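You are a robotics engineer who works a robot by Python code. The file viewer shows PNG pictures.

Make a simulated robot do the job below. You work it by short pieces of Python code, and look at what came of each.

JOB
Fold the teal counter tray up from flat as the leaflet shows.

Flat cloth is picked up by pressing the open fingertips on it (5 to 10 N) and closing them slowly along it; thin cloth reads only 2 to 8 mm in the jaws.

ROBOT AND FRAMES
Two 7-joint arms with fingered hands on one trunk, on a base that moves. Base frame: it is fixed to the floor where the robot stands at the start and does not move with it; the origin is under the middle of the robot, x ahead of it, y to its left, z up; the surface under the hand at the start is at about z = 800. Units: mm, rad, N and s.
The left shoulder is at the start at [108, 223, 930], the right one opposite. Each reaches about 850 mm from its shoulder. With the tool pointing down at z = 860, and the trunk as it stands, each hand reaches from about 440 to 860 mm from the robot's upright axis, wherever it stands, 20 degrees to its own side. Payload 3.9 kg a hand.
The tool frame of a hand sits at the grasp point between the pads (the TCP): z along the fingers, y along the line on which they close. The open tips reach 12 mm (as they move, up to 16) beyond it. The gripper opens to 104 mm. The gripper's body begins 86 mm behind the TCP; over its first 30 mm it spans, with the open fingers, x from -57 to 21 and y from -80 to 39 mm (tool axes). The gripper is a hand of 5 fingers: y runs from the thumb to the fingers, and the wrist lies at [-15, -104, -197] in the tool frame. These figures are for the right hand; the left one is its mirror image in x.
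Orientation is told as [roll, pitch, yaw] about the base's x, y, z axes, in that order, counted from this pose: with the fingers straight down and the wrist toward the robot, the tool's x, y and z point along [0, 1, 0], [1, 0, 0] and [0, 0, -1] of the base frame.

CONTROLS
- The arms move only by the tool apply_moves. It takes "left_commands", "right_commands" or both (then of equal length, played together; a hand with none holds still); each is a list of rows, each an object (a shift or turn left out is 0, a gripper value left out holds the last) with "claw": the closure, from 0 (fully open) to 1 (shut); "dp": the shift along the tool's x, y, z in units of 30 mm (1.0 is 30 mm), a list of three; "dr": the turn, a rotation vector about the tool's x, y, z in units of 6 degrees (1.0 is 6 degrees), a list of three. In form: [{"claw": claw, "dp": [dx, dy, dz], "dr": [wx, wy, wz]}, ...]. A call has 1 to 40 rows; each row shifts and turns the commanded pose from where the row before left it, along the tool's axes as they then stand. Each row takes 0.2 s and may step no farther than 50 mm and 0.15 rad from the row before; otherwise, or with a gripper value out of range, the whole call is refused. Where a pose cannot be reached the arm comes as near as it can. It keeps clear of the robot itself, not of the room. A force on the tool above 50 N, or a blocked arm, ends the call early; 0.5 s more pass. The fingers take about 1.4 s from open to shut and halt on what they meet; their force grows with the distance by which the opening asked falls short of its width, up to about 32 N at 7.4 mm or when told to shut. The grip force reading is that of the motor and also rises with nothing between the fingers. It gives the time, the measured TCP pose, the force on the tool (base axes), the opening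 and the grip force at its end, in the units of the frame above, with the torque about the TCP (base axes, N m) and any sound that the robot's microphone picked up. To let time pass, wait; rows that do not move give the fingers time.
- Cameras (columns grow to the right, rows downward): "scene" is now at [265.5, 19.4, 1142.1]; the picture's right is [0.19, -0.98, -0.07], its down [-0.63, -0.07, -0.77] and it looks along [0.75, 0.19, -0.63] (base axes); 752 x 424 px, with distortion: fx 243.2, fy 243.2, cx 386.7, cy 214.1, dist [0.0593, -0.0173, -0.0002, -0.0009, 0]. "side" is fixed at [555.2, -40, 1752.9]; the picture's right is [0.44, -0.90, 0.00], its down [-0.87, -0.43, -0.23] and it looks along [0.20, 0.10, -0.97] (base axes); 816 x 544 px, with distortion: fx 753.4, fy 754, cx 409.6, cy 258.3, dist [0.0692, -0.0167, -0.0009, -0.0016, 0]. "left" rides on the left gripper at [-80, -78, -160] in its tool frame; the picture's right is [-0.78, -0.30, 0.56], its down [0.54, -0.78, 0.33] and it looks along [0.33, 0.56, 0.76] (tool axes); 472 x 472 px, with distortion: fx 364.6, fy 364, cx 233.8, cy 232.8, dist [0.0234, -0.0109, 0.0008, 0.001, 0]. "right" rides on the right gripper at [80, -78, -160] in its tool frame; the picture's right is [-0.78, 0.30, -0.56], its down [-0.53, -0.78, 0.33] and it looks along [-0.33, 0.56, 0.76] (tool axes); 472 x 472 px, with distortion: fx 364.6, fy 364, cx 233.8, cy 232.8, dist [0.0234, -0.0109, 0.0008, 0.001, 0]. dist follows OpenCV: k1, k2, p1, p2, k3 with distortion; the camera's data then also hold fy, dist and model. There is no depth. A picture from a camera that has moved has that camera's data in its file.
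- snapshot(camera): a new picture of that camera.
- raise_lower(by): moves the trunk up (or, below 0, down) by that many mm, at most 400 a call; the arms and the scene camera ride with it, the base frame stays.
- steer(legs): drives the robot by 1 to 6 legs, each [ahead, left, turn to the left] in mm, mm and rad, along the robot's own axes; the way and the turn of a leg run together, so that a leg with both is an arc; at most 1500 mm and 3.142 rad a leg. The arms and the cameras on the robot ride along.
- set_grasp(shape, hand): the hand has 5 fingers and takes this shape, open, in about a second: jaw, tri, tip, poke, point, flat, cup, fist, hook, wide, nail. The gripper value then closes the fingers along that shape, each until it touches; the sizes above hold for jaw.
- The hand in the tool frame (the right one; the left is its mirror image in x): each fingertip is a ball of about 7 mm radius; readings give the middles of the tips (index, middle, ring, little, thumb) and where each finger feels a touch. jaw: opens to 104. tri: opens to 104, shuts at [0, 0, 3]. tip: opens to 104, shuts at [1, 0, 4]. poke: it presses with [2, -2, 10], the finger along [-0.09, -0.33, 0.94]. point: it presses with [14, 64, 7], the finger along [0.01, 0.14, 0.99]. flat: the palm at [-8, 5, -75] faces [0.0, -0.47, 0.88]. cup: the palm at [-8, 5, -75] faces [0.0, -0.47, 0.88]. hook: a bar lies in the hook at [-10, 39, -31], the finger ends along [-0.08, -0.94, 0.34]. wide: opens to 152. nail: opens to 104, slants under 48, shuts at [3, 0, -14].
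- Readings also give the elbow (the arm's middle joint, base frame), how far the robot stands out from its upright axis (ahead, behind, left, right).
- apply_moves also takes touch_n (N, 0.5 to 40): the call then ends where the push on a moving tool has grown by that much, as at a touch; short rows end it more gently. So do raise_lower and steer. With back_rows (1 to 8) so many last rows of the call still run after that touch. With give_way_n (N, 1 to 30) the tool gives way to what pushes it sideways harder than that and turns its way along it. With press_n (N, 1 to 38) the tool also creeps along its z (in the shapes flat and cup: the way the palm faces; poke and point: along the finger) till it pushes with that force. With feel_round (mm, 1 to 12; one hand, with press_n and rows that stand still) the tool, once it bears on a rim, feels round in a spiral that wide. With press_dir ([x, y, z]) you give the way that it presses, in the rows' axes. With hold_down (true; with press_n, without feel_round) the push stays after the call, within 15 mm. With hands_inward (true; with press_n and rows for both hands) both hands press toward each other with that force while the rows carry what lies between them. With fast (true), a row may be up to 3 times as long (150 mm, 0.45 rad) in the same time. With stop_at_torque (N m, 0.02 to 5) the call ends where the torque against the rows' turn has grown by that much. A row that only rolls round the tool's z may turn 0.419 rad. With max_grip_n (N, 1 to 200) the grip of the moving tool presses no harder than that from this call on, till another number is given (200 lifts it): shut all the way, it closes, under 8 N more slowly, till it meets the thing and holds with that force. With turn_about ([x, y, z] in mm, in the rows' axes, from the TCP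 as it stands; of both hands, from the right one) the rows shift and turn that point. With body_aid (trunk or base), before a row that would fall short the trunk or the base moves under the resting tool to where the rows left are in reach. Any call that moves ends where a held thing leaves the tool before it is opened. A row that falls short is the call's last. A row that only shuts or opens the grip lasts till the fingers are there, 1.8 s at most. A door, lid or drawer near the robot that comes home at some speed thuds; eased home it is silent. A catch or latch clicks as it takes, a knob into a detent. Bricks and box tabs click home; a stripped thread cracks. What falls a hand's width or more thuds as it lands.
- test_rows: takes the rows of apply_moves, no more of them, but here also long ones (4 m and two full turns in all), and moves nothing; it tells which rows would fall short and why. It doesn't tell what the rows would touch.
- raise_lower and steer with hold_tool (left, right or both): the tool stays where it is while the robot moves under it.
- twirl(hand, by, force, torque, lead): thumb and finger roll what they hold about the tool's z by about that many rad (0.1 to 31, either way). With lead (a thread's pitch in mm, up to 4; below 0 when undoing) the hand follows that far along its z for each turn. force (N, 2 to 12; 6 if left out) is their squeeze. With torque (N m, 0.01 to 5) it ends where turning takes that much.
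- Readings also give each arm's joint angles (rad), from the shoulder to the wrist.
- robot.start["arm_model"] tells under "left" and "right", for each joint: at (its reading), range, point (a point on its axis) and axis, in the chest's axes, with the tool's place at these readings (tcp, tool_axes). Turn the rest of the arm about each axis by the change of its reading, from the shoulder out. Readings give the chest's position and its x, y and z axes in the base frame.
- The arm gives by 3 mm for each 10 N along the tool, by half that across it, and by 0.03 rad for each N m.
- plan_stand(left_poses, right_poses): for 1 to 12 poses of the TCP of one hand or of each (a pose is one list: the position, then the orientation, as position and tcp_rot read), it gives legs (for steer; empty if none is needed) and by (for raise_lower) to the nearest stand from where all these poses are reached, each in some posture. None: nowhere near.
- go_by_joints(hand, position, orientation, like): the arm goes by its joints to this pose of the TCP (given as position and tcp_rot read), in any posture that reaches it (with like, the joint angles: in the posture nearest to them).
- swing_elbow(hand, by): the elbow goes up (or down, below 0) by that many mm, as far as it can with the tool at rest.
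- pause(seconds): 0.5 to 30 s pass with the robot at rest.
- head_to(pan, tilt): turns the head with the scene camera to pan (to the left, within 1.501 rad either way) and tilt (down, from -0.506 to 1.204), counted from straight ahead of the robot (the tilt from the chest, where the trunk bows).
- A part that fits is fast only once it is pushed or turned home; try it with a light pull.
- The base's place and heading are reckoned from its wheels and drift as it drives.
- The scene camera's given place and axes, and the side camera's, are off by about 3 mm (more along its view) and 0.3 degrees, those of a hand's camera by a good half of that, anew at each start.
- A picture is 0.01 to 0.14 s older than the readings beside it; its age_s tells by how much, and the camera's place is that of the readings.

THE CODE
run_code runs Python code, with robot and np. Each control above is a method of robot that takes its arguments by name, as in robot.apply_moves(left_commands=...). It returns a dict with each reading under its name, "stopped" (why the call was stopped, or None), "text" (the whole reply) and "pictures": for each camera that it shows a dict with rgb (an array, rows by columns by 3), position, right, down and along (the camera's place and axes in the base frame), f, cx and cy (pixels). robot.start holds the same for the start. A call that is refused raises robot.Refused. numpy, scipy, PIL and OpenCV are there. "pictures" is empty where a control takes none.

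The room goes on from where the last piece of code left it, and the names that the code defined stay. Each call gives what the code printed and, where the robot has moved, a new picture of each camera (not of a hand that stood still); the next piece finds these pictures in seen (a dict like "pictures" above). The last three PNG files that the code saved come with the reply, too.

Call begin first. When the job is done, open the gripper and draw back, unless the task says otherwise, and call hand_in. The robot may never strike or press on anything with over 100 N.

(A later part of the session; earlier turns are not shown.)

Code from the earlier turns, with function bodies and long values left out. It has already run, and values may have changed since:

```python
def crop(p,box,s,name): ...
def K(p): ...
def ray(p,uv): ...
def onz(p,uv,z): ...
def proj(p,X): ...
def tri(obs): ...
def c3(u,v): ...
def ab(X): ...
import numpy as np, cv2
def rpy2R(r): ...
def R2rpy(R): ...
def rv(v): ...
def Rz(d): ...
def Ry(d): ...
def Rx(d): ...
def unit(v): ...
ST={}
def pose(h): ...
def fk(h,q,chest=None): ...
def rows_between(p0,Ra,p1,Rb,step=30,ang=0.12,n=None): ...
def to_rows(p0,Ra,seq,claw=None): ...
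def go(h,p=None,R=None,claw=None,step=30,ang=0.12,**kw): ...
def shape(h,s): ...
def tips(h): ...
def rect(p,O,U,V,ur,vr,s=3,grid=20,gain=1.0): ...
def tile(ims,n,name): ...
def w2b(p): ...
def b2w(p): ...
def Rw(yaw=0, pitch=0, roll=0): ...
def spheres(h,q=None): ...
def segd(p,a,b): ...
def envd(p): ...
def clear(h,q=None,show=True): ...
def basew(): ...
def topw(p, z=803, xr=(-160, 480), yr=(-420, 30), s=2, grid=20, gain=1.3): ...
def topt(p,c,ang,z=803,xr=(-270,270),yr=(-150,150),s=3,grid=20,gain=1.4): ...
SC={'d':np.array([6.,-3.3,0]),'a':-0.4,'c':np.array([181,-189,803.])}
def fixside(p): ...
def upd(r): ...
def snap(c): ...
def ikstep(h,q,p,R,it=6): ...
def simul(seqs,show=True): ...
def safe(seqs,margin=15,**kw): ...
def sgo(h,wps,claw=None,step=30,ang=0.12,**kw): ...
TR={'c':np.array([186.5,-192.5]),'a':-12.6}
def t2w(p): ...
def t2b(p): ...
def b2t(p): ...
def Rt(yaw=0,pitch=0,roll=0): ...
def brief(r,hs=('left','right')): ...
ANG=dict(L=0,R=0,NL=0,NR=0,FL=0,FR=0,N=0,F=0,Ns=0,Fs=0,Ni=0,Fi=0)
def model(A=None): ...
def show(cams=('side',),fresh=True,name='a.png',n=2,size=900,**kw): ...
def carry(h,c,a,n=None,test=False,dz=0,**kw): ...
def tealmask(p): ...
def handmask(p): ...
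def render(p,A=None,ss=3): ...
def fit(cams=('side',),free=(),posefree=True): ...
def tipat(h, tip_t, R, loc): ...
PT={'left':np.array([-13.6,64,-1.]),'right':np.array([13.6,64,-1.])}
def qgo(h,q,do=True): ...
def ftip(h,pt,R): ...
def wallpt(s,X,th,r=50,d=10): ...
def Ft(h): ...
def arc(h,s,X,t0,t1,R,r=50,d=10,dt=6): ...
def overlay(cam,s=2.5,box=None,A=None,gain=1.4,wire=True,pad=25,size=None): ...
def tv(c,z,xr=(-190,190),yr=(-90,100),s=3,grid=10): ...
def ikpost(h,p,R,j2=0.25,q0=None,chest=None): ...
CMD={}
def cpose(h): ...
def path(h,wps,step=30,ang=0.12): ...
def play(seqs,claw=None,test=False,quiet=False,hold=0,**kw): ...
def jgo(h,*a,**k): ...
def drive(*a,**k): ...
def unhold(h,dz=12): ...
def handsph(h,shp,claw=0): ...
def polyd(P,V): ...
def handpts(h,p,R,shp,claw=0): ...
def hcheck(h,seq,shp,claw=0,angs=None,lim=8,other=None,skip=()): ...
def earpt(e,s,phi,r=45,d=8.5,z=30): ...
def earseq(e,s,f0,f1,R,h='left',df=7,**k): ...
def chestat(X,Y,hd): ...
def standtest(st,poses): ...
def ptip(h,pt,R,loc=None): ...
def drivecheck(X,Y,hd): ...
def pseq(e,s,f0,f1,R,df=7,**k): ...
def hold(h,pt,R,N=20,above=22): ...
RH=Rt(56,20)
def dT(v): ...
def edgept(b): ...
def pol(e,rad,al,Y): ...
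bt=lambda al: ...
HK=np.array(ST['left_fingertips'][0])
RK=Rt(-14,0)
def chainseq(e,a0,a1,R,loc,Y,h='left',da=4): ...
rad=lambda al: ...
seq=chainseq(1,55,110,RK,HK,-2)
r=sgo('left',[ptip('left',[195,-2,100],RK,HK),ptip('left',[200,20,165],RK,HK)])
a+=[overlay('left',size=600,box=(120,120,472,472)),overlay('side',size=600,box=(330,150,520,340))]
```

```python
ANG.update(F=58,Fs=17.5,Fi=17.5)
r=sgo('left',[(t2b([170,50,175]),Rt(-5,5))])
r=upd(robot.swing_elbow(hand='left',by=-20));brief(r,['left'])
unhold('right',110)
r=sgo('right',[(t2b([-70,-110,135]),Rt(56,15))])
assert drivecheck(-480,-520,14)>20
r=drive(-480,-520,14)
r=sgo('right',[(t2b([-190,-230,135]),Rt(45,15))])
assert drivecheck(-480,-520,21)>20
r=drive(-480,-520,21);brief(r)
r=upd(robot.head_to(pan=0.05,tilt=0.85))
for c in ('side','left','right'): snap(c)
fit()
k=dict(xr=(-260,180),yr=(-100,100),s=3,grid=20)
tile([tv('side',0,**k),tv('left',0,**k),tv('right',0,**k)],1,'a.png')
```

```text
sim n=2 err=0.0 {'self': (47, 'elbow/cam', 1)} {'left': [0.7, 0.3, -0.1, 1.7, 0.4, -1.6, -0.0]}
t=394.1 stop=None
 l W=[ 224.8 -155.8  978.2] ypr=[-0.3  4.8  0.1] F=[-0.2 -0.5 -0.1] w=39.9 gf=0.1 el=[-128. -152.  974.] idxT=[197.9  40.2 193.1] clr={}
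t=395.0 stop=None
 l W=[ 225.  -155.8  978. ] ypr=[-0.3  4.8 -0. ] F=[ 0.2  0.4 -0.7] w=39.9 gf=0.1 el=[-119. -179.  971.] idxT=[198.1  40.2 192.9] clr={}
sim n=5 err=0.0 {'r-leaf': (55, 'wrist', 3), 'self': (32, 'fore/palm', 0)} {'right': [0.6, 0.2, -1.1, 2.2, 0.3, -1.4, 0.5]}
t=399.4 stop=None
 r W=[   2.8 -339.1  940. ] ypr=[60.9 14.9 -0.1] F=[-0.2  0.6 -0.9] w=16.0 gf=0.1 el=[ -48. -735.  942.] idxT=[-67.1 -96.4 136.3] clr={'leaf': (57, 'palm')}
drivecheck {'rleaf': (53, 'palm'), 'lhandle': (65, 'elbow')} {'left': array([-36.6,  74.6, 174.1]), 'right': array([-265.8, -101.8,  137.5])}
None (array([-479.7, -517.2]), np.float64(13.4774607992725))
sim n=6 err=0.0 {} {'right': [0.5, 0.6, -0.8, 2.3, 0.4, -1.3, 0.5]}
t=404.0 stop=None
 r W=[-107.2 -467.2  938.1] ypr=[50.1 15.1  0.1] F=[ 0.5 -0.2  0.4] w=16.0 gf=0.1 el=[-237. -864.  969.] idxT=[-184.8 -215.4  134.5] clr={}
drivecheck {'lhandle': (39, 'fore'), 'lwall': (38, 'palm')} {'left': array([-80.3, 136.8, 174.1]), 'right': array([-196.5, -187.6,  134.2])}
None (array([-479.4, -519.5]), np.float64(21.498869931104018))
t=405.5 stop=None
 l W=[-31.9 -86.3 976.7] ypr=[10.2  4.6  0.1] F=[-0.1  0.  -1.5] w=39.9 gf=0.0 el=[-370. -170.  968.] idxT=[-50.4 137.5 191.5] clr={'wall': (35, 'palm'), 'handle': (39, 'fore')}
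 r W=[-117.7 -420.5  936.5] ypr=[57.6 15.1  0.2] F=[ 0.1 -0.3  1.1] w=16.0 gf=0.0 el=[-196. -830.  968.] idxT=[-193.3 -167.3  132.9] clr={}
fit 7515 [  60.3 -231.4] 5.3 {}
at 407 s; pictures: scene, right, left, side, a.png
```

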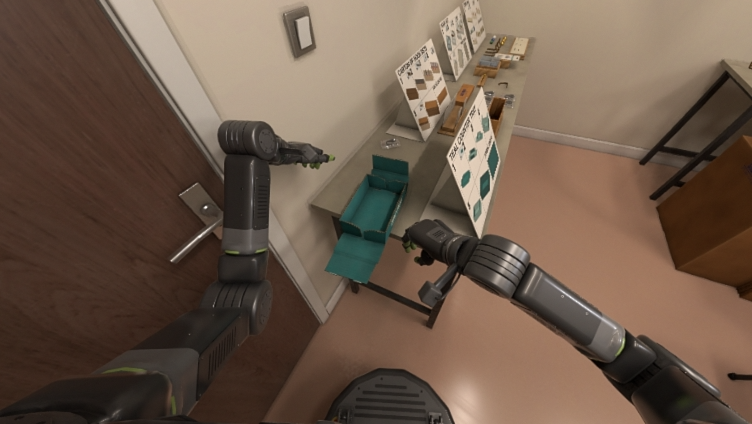

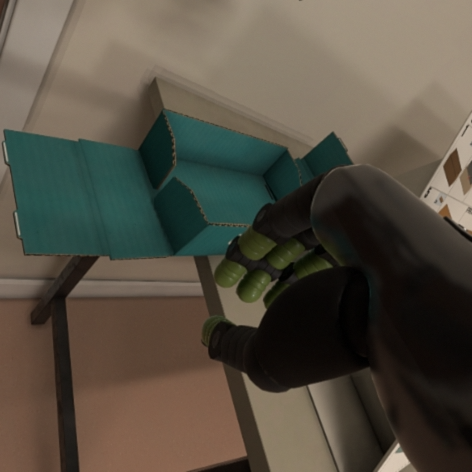

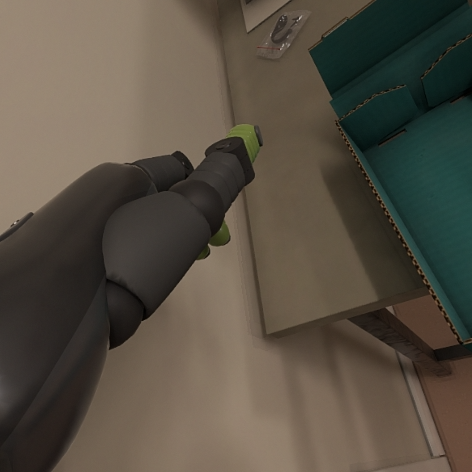

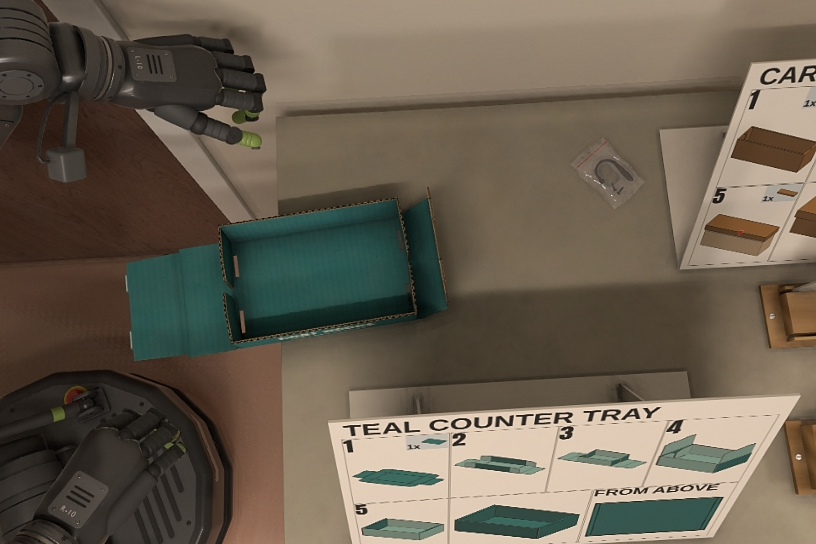

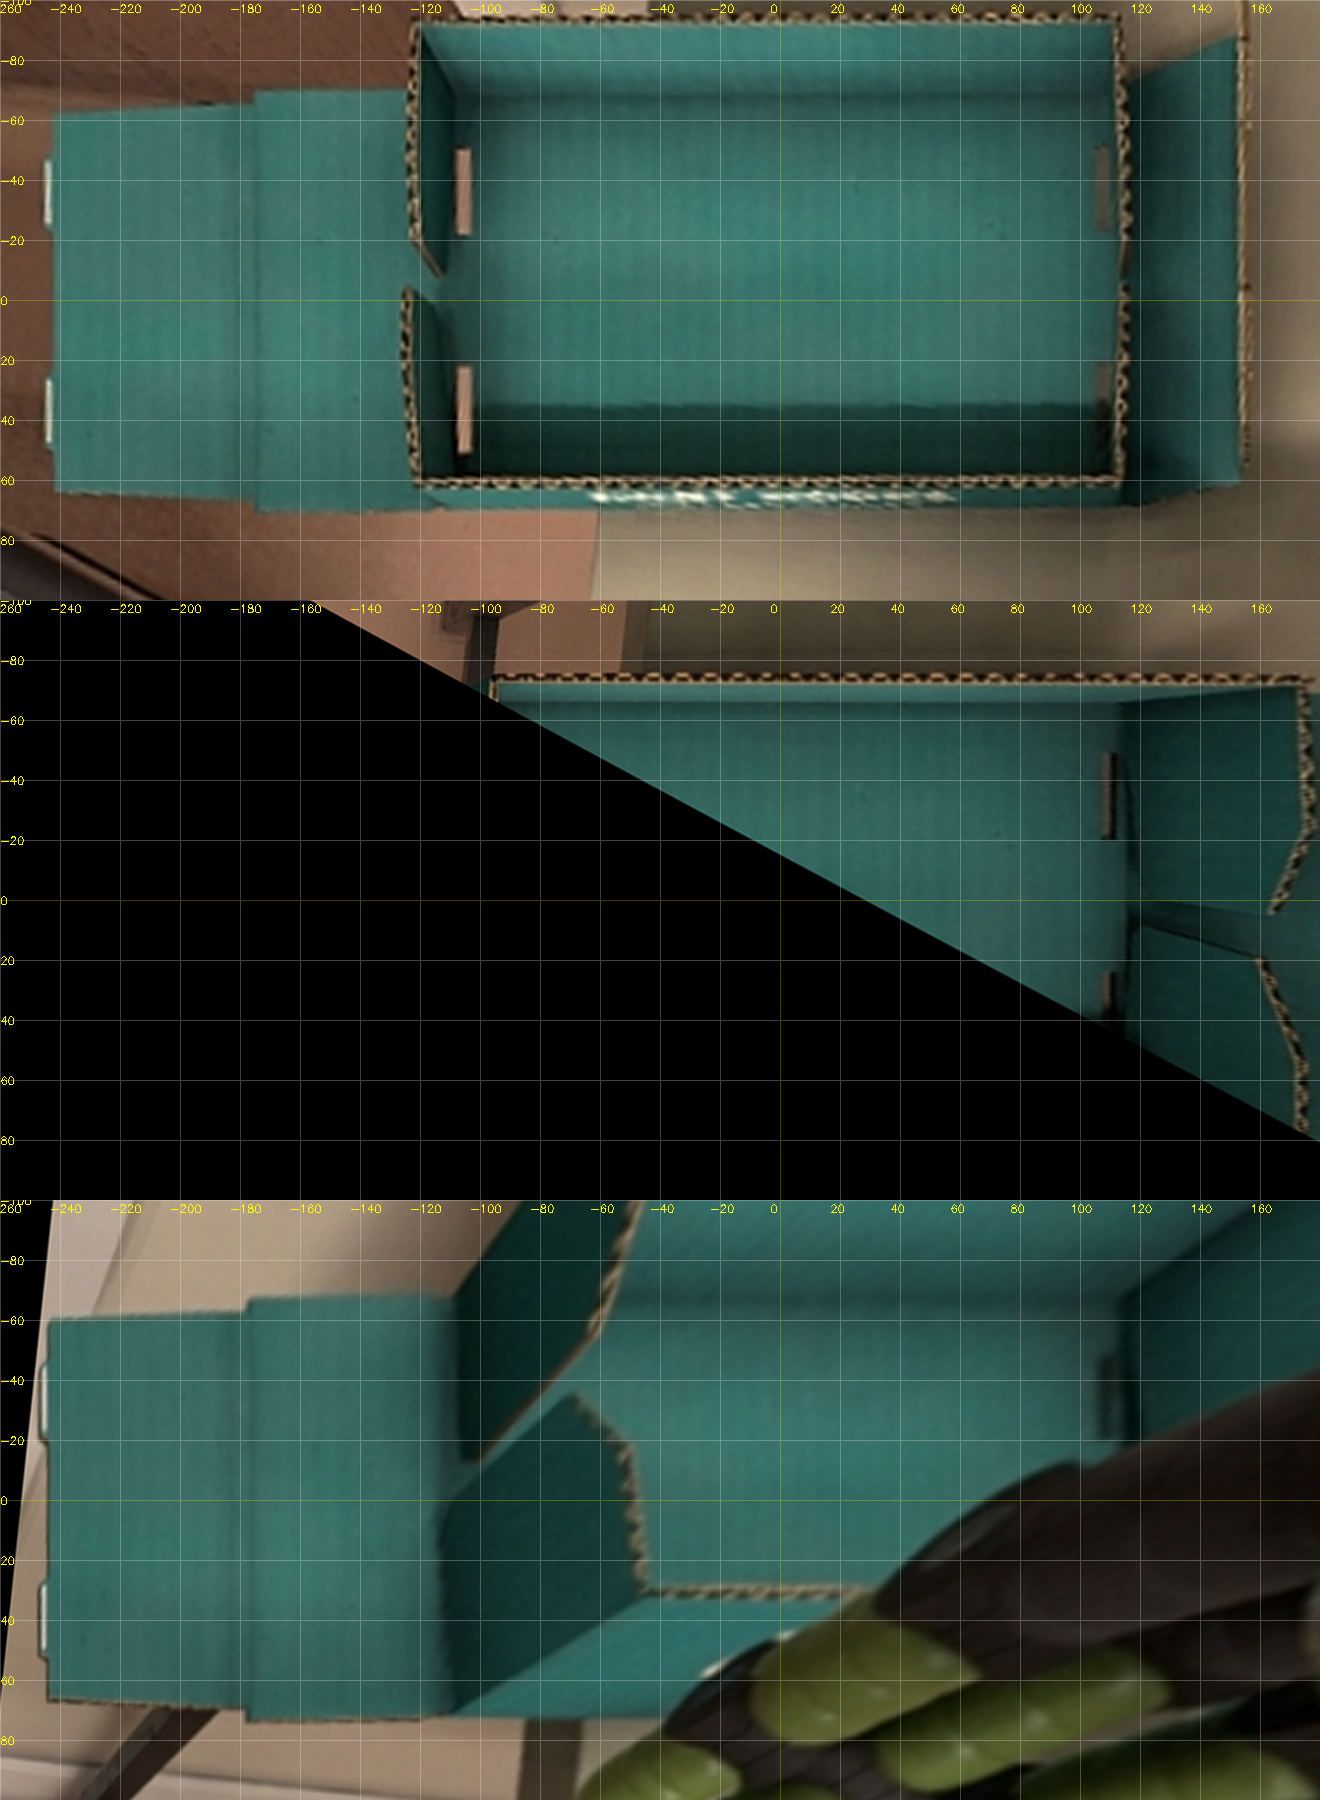

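```python
SC['d']=SC['d']+np.array([0,-2.2,0]);TR['c']=TR['c']+[1.6,-2.2]
def jseq(h,p,R,j2=.3,q0=None):
    q,e=ikpost(h,p,R,j2);q0=np.array(ST[h+'_joint angles'] if q0 is None else q0)
    return [fk(h,q0+(q-q0)*s)[:2] for s in np.linspace(0,1,20)],q
r=sgo('left',[(w2b([-110,-140,965]),Rw(5,10))])
shape('left','point');PT['left']=np.array(ST['left_fingertips'][0]);print(PT['left'])
RP=Rt(-12,70)
P1=ftip('left',[-290,60,120],Rt(-12,70));P2=ftip('left',[-275,35,-20],RP)
s1,q1=jseq('left',*P1);hcheck('left',s1,'point',lim=25);jgo('left',*P1,j2=.3,do=False)
s2,q2=jseq('left',*P2,q0=q1);hcheck('left',s2,'point',lim=25);jgo('left',*P2,j2=.3,do=False)
for al in (-5,30,70,108): jgo('left',*ftip('left',pol(-1,112,al,25),RP),j2=.28,do=False)
```

```text
sim n=4 err=0.0 {'l-wall': (46, 'palm', 0), 'l-handle': (40, 'fore', 0)} {'left': [0.4, 0.2, 0.0, 2.1, 0.4, -1.6, -0.1]}
t=408.4 stop=None
 l W=[-110.1 -141.1  965.6] ypr=[ 5.3  9.7 -0. ] F=[0.6 0.6 0.8] w=39.9 gf=0.0 el=[-449. -178.  922.] idxT=[-132.4  100.5  183.2] clr={'handle': (51, 'fore')}
[-14.3  66.7  -1.7]
hcheck {}
jgo err=0.0 [-0.55, 0.31, 0.12, 1.81, -0.4, 0.79, 0.75] {'wall': (13, 'palm'), 'handle': (9, 'wrist')} el [-726.5 -264.4  935.9]
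hcheck {'Ni:i3': (22.5, 16)}
jgo err=0.0 [-0.28, 0.31, -0.17, 1.18, -0.16, 1.1, 0.37] {'wall': (33, 'palm'), 'handle': (17, 'fore')} el [-653.  -242.9  904.1]
jgo err=0.0 [-0.18, 0.29, -0.23, 1.16, -0.14, 1.01, 0.36] {'wall': (42, 'palm'), 'handle': (23, 'fore')} el [-619.8 -238.1  895.7]
jgo err=0.0 [-0.26, 0.29, -0.14, 1.48, -0.26, 0.79, 0.5] {'wall': (40, 'palm'), 'handle': (24, 'fore')} el [-644.8 -245.4  900.9]
jgo err=0.0 [-0.14, 0.29, -0.17, 1.57, -0.31, 0.6, 0.59] {'wall': (42, 'palm'), 'handle': (28, 'fore')} el [-610.5 -231.9  895.2]
jgo err=0.0 [0.09, 0.29, -0.3, 1.37, -0.18, 0.57, 0.5] {'wall': (51, 'palm'), 'handle': (33, 'fore')} el [-541.5 -208.3  895.8]
at 410 s; pictures: scene, left, side
```

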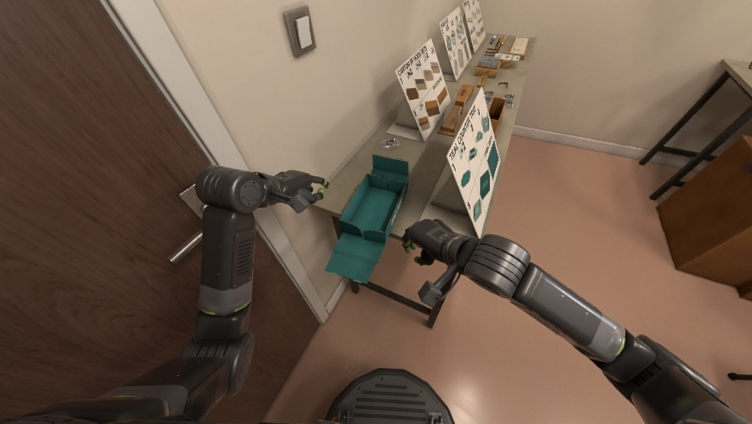

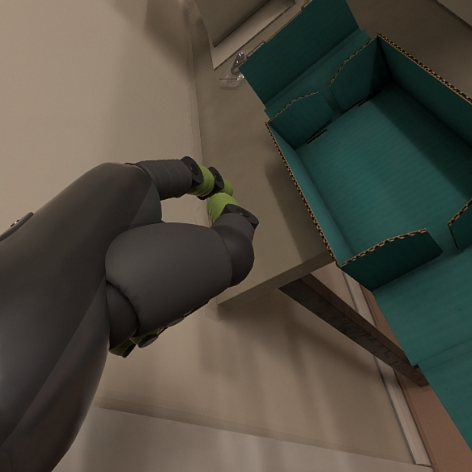

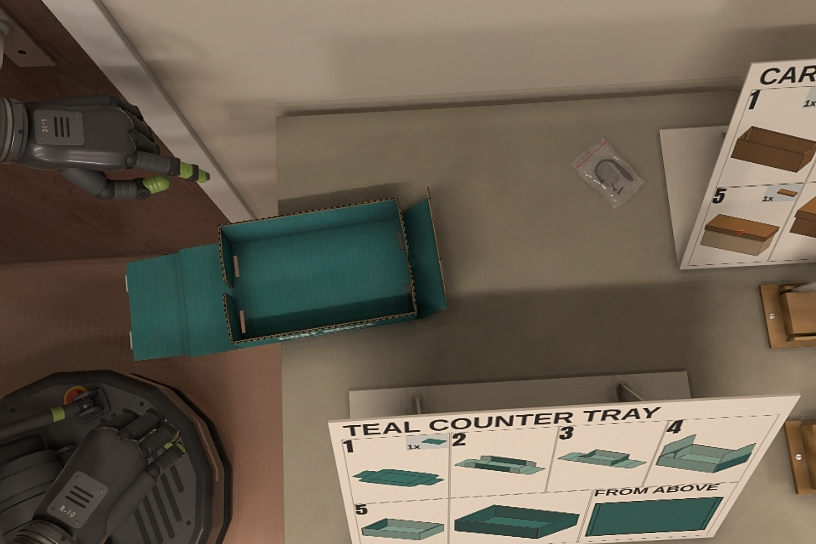

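```python
r=sgo('right',[(t2b([-170,-260,135]),Rt(45,15))])
r=sgo('left',[(w2b([-130,-235,965]),Rw(5,20))]);print(ST['left_joint angles'])
RP=Rt(-8,70)
P1=ftip('left',[-290,25,110],RP);P2=ftip('left',[-278,25,-20],RP)
s1,q1=jseq('left',*P1,j2=.33);b=hcheck('left',s1,'point',lim=15);assert not b
r=jgo('left',*P1,j2=.33,margin=25)
s2,q2=jseq('left',*P2,j2=.33);b=hcheck('left',s2,'point',lim=10);assert not b
r=jgo('left',*P2,j2=.33,margin=25)
RH=Rt(66,3)
seq=path('right',[(t2b([-60,-120,120]),RH),(t2b([8,5,105]),RH),(t2b([8,5,30]),RH)]);hcheck('right',seq,'jaw',.85);simul({'right':seq})
```

```text
sim n=4 err=0.0 {} {'right': [0.3, 0.9, -0.6, 2.4, 0.5, -1.2, 0.6]}
t=412.1 stop=None
 r W=[ -81.9 -509.6  938.5] ypr=[50.8 15.1 -0.3] F=[-0.4  0.5 -0.6] w=16.0 gf=0.1 el=[-219. -920. 1009.] idxT=[-162.6 -246.1  134.8] clr={}
sim n=4 err=0.0 {'l-handle': (70, 'fore', 0)} {'left': [0.2, 0.1, -0.2, 2.4, 0.2, -1.5, 0.0]}
t=413.8 stop=None
 l W=[-130.9 -234.6  964.6] ypr=[ 5.2 20.1 -0.1] F=[0.3 0.6 0.8] w=0.1 gf=0.2 el=[-507. -216.  898.] idxT=[-133.5    2.9  182.9] clr={}
[0.175, 0.22, -0.22, 2.361, 0.213, -1.449, 0.134]
hcheck {}
jgo err=0.0 [-0.59, 0.34, -0.04, 1.84, -0.15, 0.71, 0.42] {} el [-737.2 -265.9  943.9]
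Traceback (most recent call last):
  File "code68", line 7, in <module>
    r=jgo('left',*P1,j2=.33,margin=25)
  File "code38", line 34, in jgo
    return _jgo0(h,*a,**k)
Refused: it found no way there; nothing moved
at 414 s; pictures: scene, right, left, side
```

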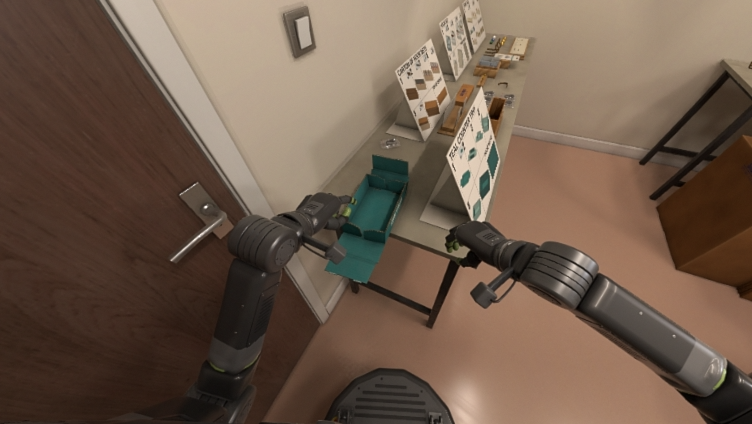

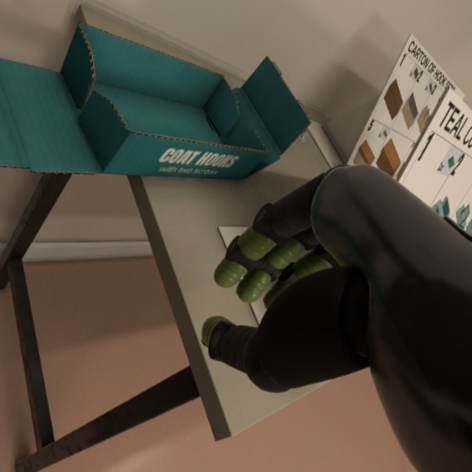

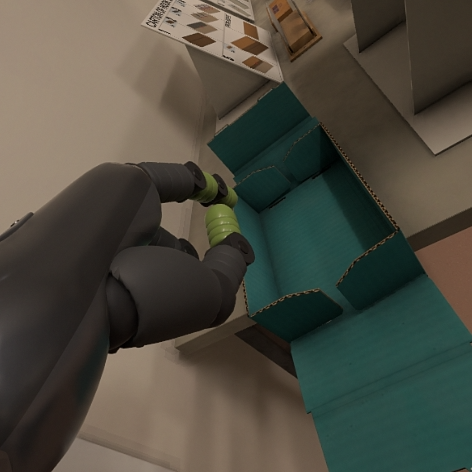

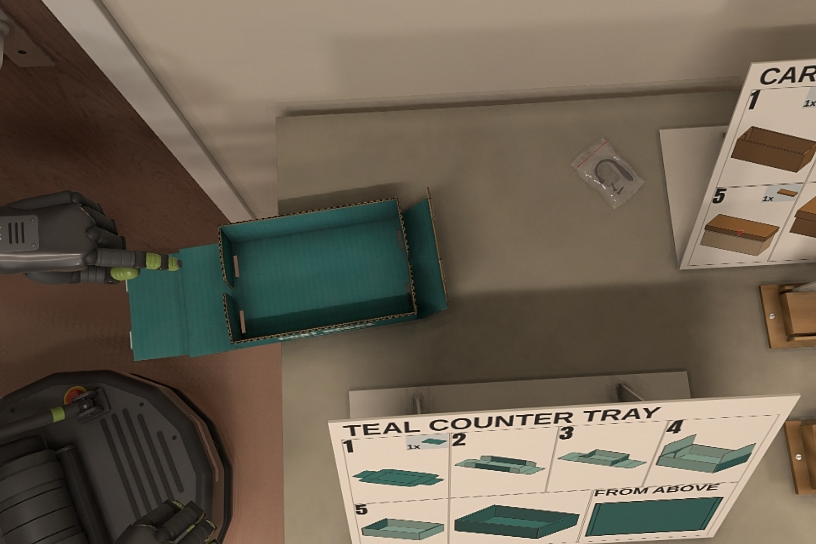

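```python
assert drivecheck(-530,-520,21)>20
r=drive(-530,-520,21)
RP=Rt(-8,70)
P1=ftip('left',[-280,45,110],RP);P2=ftip('left',[-275,35,-20],RP)
s1,q1=jseq('left',*P1,j2=.35);b=hcheck('left',s1,'point',lim=15);assert not b
r=jgo('left',*P1,j2=.35,margin=25)
s2,q2=jseq('left',*P2,j2=.33);b=hcheck('left',s2,'point',lim=10);assert not b
r=jgo('left',*P2,j2=.33,margin=25)
RH=Rt(60,10)
for pt in ([8,5,30],[-5,5,30]):
  for RH in (Rt(66,3),Rt(60,12)):
    seq=path('right',[(t2b([-60,-120,120]),RH),(t2b([pt[0],pt[1],105]),RH),(t2b(pt),RH)]);simul({'right':seq})
```

```text
drivecheck {} {'left': array([-239.8,   17.6,  161.2]), 'right': array([-218.4, -259.8,  136. ])}
None (array([-531.1, -521.1]), np.float64(21.21239103353861))
hcheck {}
jgo err=0.0 [-0.39, 0.36, -0.1, 1.74, -0.14, 0.63, 0.44] {} el [-739.7 -241.3  920.3]
Traceback (most recent call last):
  File "code69", line 7, in <module>
    r=jgo('left',*P1,j2=.35,margin=25)
  File "code38", line 34, in jgo
    return _jgo0(h,*a,**k)
Refused: it found no way there; nothing moved
at 415 s; pictures: scene, right, left, side
```

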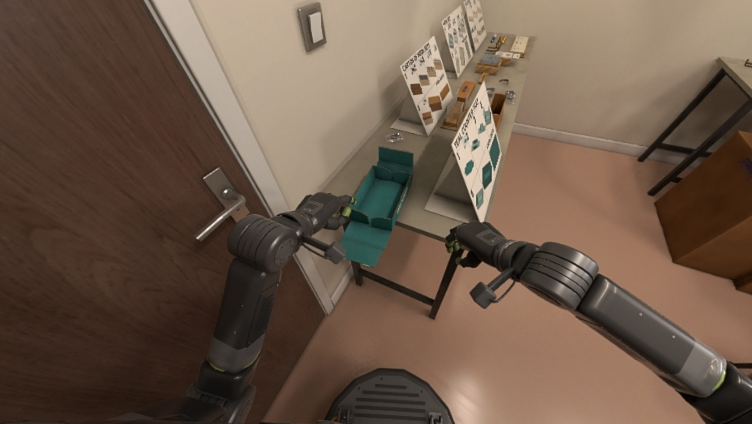

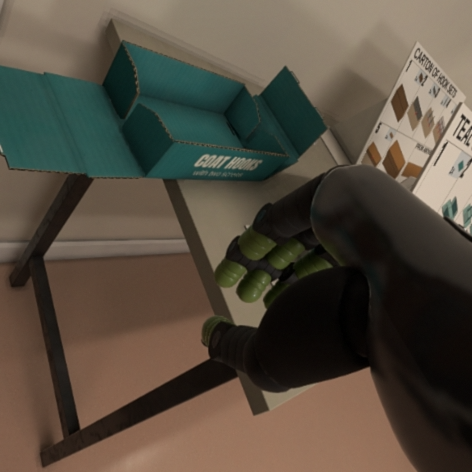

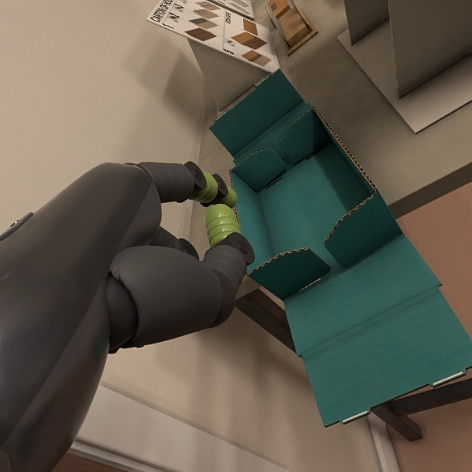

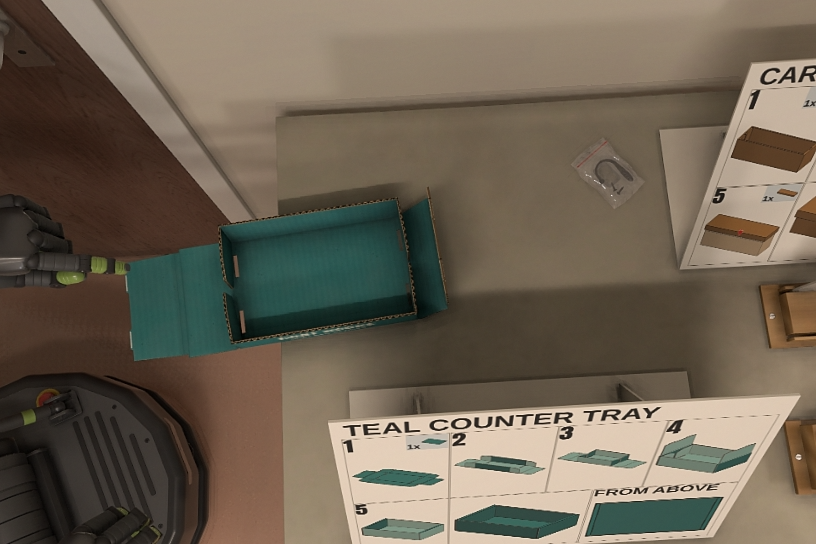

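```python
print(np.array([b2t(s[0]) for s in s1[::2]]))
r=upd(robot.swing_elbow(hand='left',by=15));brief(r,['left']);print(ST['left_joint angles'])
try:
    r=jgo('left',*P1,j2=.35,margin=25)
except robot.Refused as e: print('refused',e)
```

```text
[[-245.5   19.6  162.2]
 [-224.5   32.6  151.1]
 [-209.4   46.4  139.4]
 [-200.5   59.4  127.2]
 [-198.    70.3  114.7]
 [-201.9   78.1  102.1]
 [-212.2   82.    89.5]
 [-228.8   81.5   76.9]
 [-252.    76.6   64.5]
 [-281.7   67.8   52.5]]
t=416.3 stop=None
 l W=[-181.7 -236.5  964.4] ypr=[ 5.2 20.1 -0.1] F=[0.3 0.5 1.5] w=0.1 gf=0.0 el=[-565. -183.  908.] idxT=[-184.4    5.6  182.7] clr={}
[0.204, 0.33, -0.284, 2.361, 0.237, -1.421, 0.253]
jgo err=0.0 [-0.39, 0.36, -0.1, 1.75, -0.14, 0.63, 0.44] {} el [-739.6 -241.3  920.4]
refused it found no way there; nothing moved
at 416 s; pictures: scene, side
```

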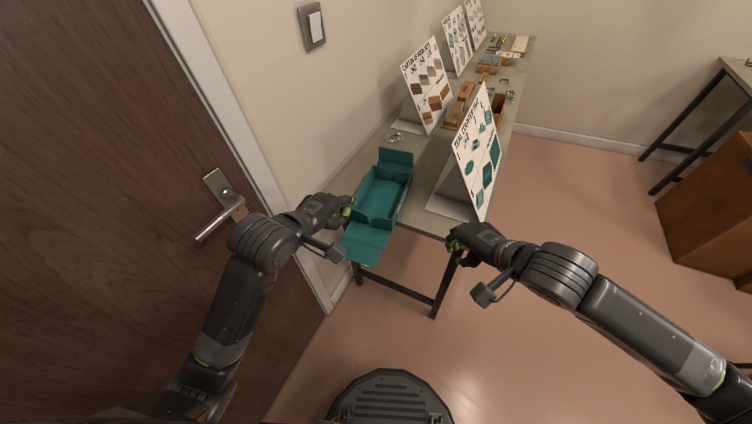

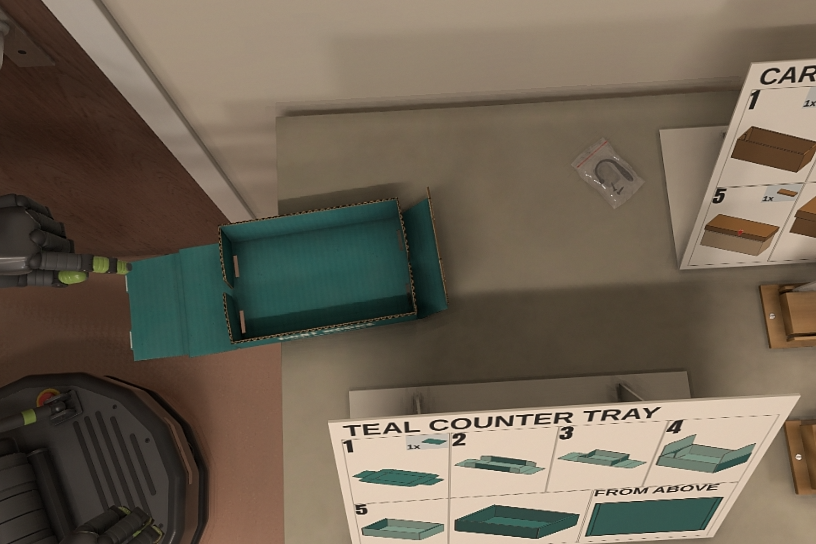

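```python
for tp,pit in (([-270,45,190],72),([-240,45,220],75)):
    P1=ftip('left',tp,Rt(-5,pit))
    try:
        s1,q1=jseq('left',*P1,j2=.35);b=hcheck('left',s1,'point',lim=15);assert not b
        r=jgo('left',*P1,j2=.35,margin=25);break
    except robot.Refused as e: print('refused',e)
```

```text
hcheck {}
jgo err=0.0 [-0.42, 0.36, -0.06, 2.0, -0.1, 0.41, 0.43] {'handle': (78, 'palm')} el [-746.1 -242.9  923.2]
refused it found no way there; nothing moved
hcheck {}
jgo err=0.0 [-0.3, 0.36, -0.1, 1.99, -0.06, 0.35, 0.39] {'handle': (79, 'palm')} el [-713.8 -231.1  911.9]
refused it found no way there; nothing moved
at 416 s; pictures: scene, side
```

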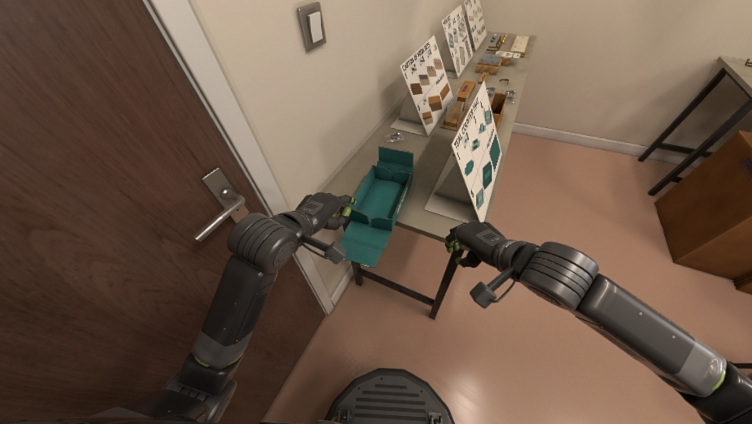

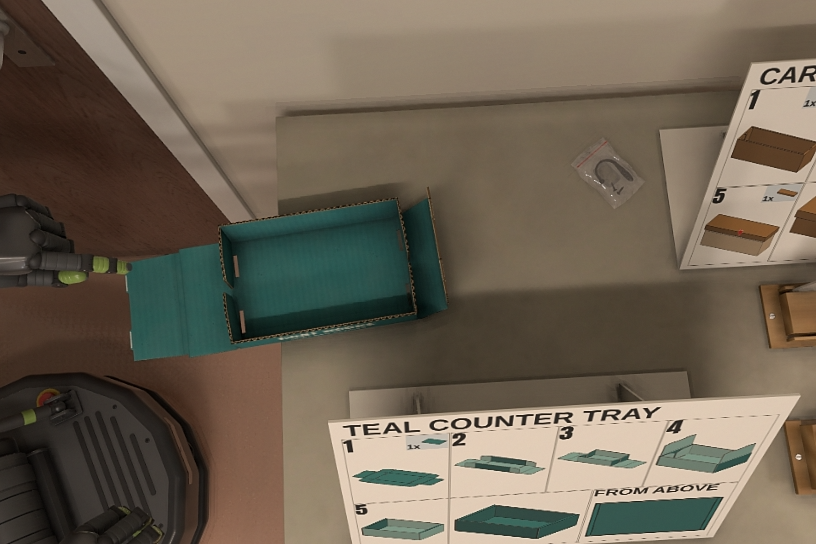

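```python
print(ST['left_joint angles'],ST['right_joint angles'])
q=np.array(ST['left_joint angles']);q[3]-=0.15;q[0]+=0.03;q[5]+=0.2
try:
    CMD.clear();qgo('left',q)
    q=np.array(ST['left_joint angles']);q[3]-=0.2;q[0]-=0.2;q[5]+=0.7
    print(b2t(fk('left',q)[0]));qgo('left',q)
except robot.Refused as e: print('refused',e)
```

```text
[0.204, 0.33, -0.284, 2.361, 0.237, -1.421, 0.253] [0.34, 0.88, -0.63, 2.436, 0.48, -1.157, 0.599]
qgo [-139.4 -219.3  958.6] {'wall': (115, 'elbow'), 'handle': (104, 'fore'), 'leaf': (274, 'palm'), 'leaf2': (632, 'palm'), 'table': (230, 'palm')}
t=418.0 stop=None
 l W=[-139.6 -218.1  958.9] ypr=[ 6.5 25.1 -1.4] F=[ 0.7 -0.4  0.1] w=0.1 gf=0.1 el=[-559.  -79.  978.] idxT=[-142.7   21.4  182.6] clr={'wall': (10, 'elbow'), 'handle': (69, 'fore')}
[0.429, 0.688, -0.623, 2.222, 0.232, -1.129, 0.707]
[-188.9  -11.5  109.1]
qgo [-125.1 -262.6  912.9] {'wall': (10, 'elbow'), 'handle': (67, 'fore'), 'leaf': (264, 'palm'), 'leaf2': (624, 'palm'), 'table': (182, 'palm')}
Traceback (most recent call last):
  File "code72", line 7, in <module>
    print(b2t(fk('left',q)[0]));qgo('left',q)
                                ~~~^^^^^^^^^^
  File "code24", line 9, in qgo
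    assert min(v[0] for v in best.values())>15
           ^^^^^^^^^^^^^^^^^^^^^^^^^^^^^^^^^^^
AssertionError
at 418 s; pictures: scene, left, side
```

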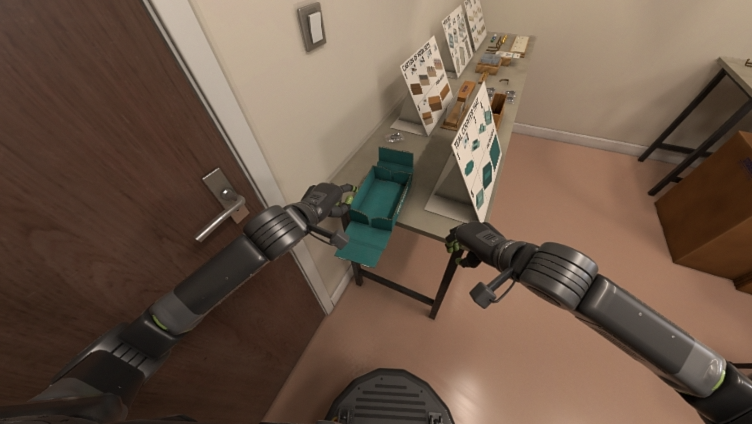

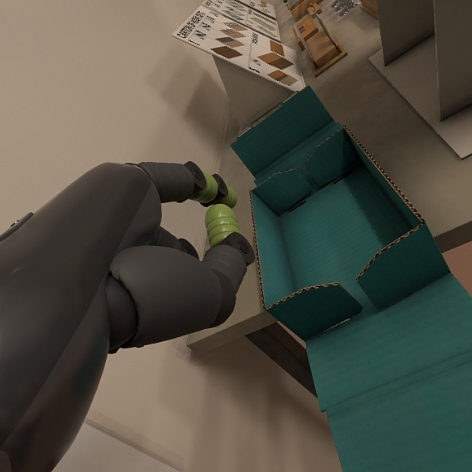

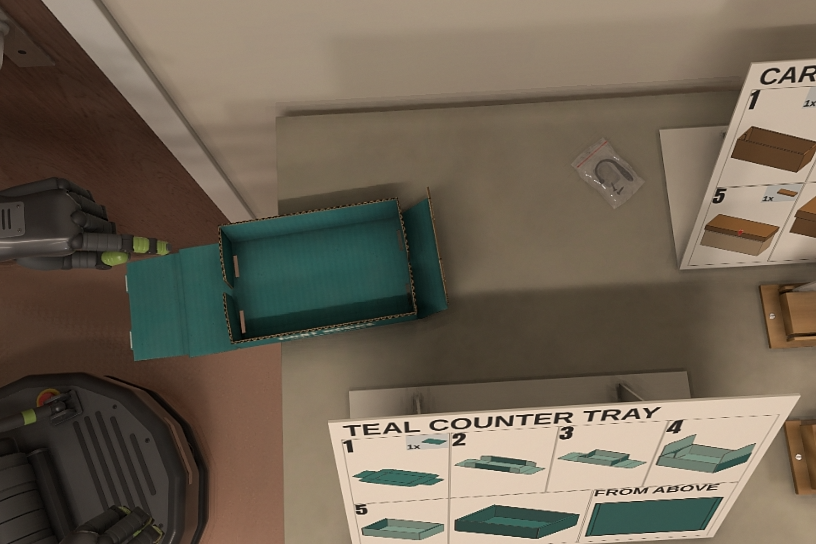

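```python
r=upd(robot.swing_elbow(hand='left',by=-75));brief(r,['left']);print(ST['left_joint angles'])
CMD.clear()
r=sgo('left',[(w2b([-190,-235,940]),Rw(5,20))])
shape('left','nail');r=upd(robot.apply_moves(left_commands=[{'claw':0.58}]));print(ST['left_fingertips'],ST['left_grip_width'])
NT=np.array(ST['left_fingertips'][4])
assert drivecheck(-478,-515,21)>20
r=drive(-478,-515,21);brief(r)
for c in ('side','left','right'): snap(c)
k=dict(xr=(-260,180),yr=(-100,100),s=3,grid=20)
tile([tv('side',0,**k),tv('left',0,**k),tv('right',0,**k)],1,'a.png')
```

```text
t=419.2 stop=None
 l W=[-138.4 -219.4  959.1] ypr=[ 6.4 25.  -1.5] F=[ 0.5 -0.2  0.3] w=0.1 gf=0.1 el=[-555. -200.  906.] idxT=[-141.6   19.9  182.8] clr={}
[0.216, 0.272, -0.244, 2.222, 0.23, -1.243, 0.188]
sim n=2 err=0.0 {} {'left': [0.1, 0.3, -0.3, 2.3, 0.2, -1.3, 0.2]}
t=420.1 stop=None
 l W=[-192.3 -235.4  940.4] ypr=[ 5.  19.9  0.1] F=[-0.5  0.7  0.3] w=0.1 gf=0.1 el=[-588. -199.  900.] idxT=[-194.8    7.6  158.6] clr={}
[[-0.9, 29.1, -14.0], [8.6, -4.4, -47.4], [24.8, -6.4, -56.6], [36.4, -7.9, -61.5], [-1.6, -29.0, -13.9]] 43.5
drivecheck {} {'left': array([-198.1,   20.6,  137.6]), 'right': array([-167.1, -259.9,  135.6])}
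None (array([-480.3, -515.1]), np.float64(20.983207915486283))
t=424.5 stop=None
 l W=[-137.9 -228.7  939.9] ypr=[ 4.9 19.9  0.1] F=[-0.2 -0.7  0.1] w=43.6 gf=0.0 el=[-540. -193.  900.] idxT=[-175.9   22.3  159.2] clr={}
 r W=[ -80.8 -505.7  939.9] ypr=[50.1 15.  -0.2] F=[ 0.4 -0.3  0.1] w=16.0 gf=0.0 el=[-219. -914. 1008.] idxT=[-161.  -242.4  136.2] clr={}
at 424 s; pictures: scene, right, left, side, a.png
```

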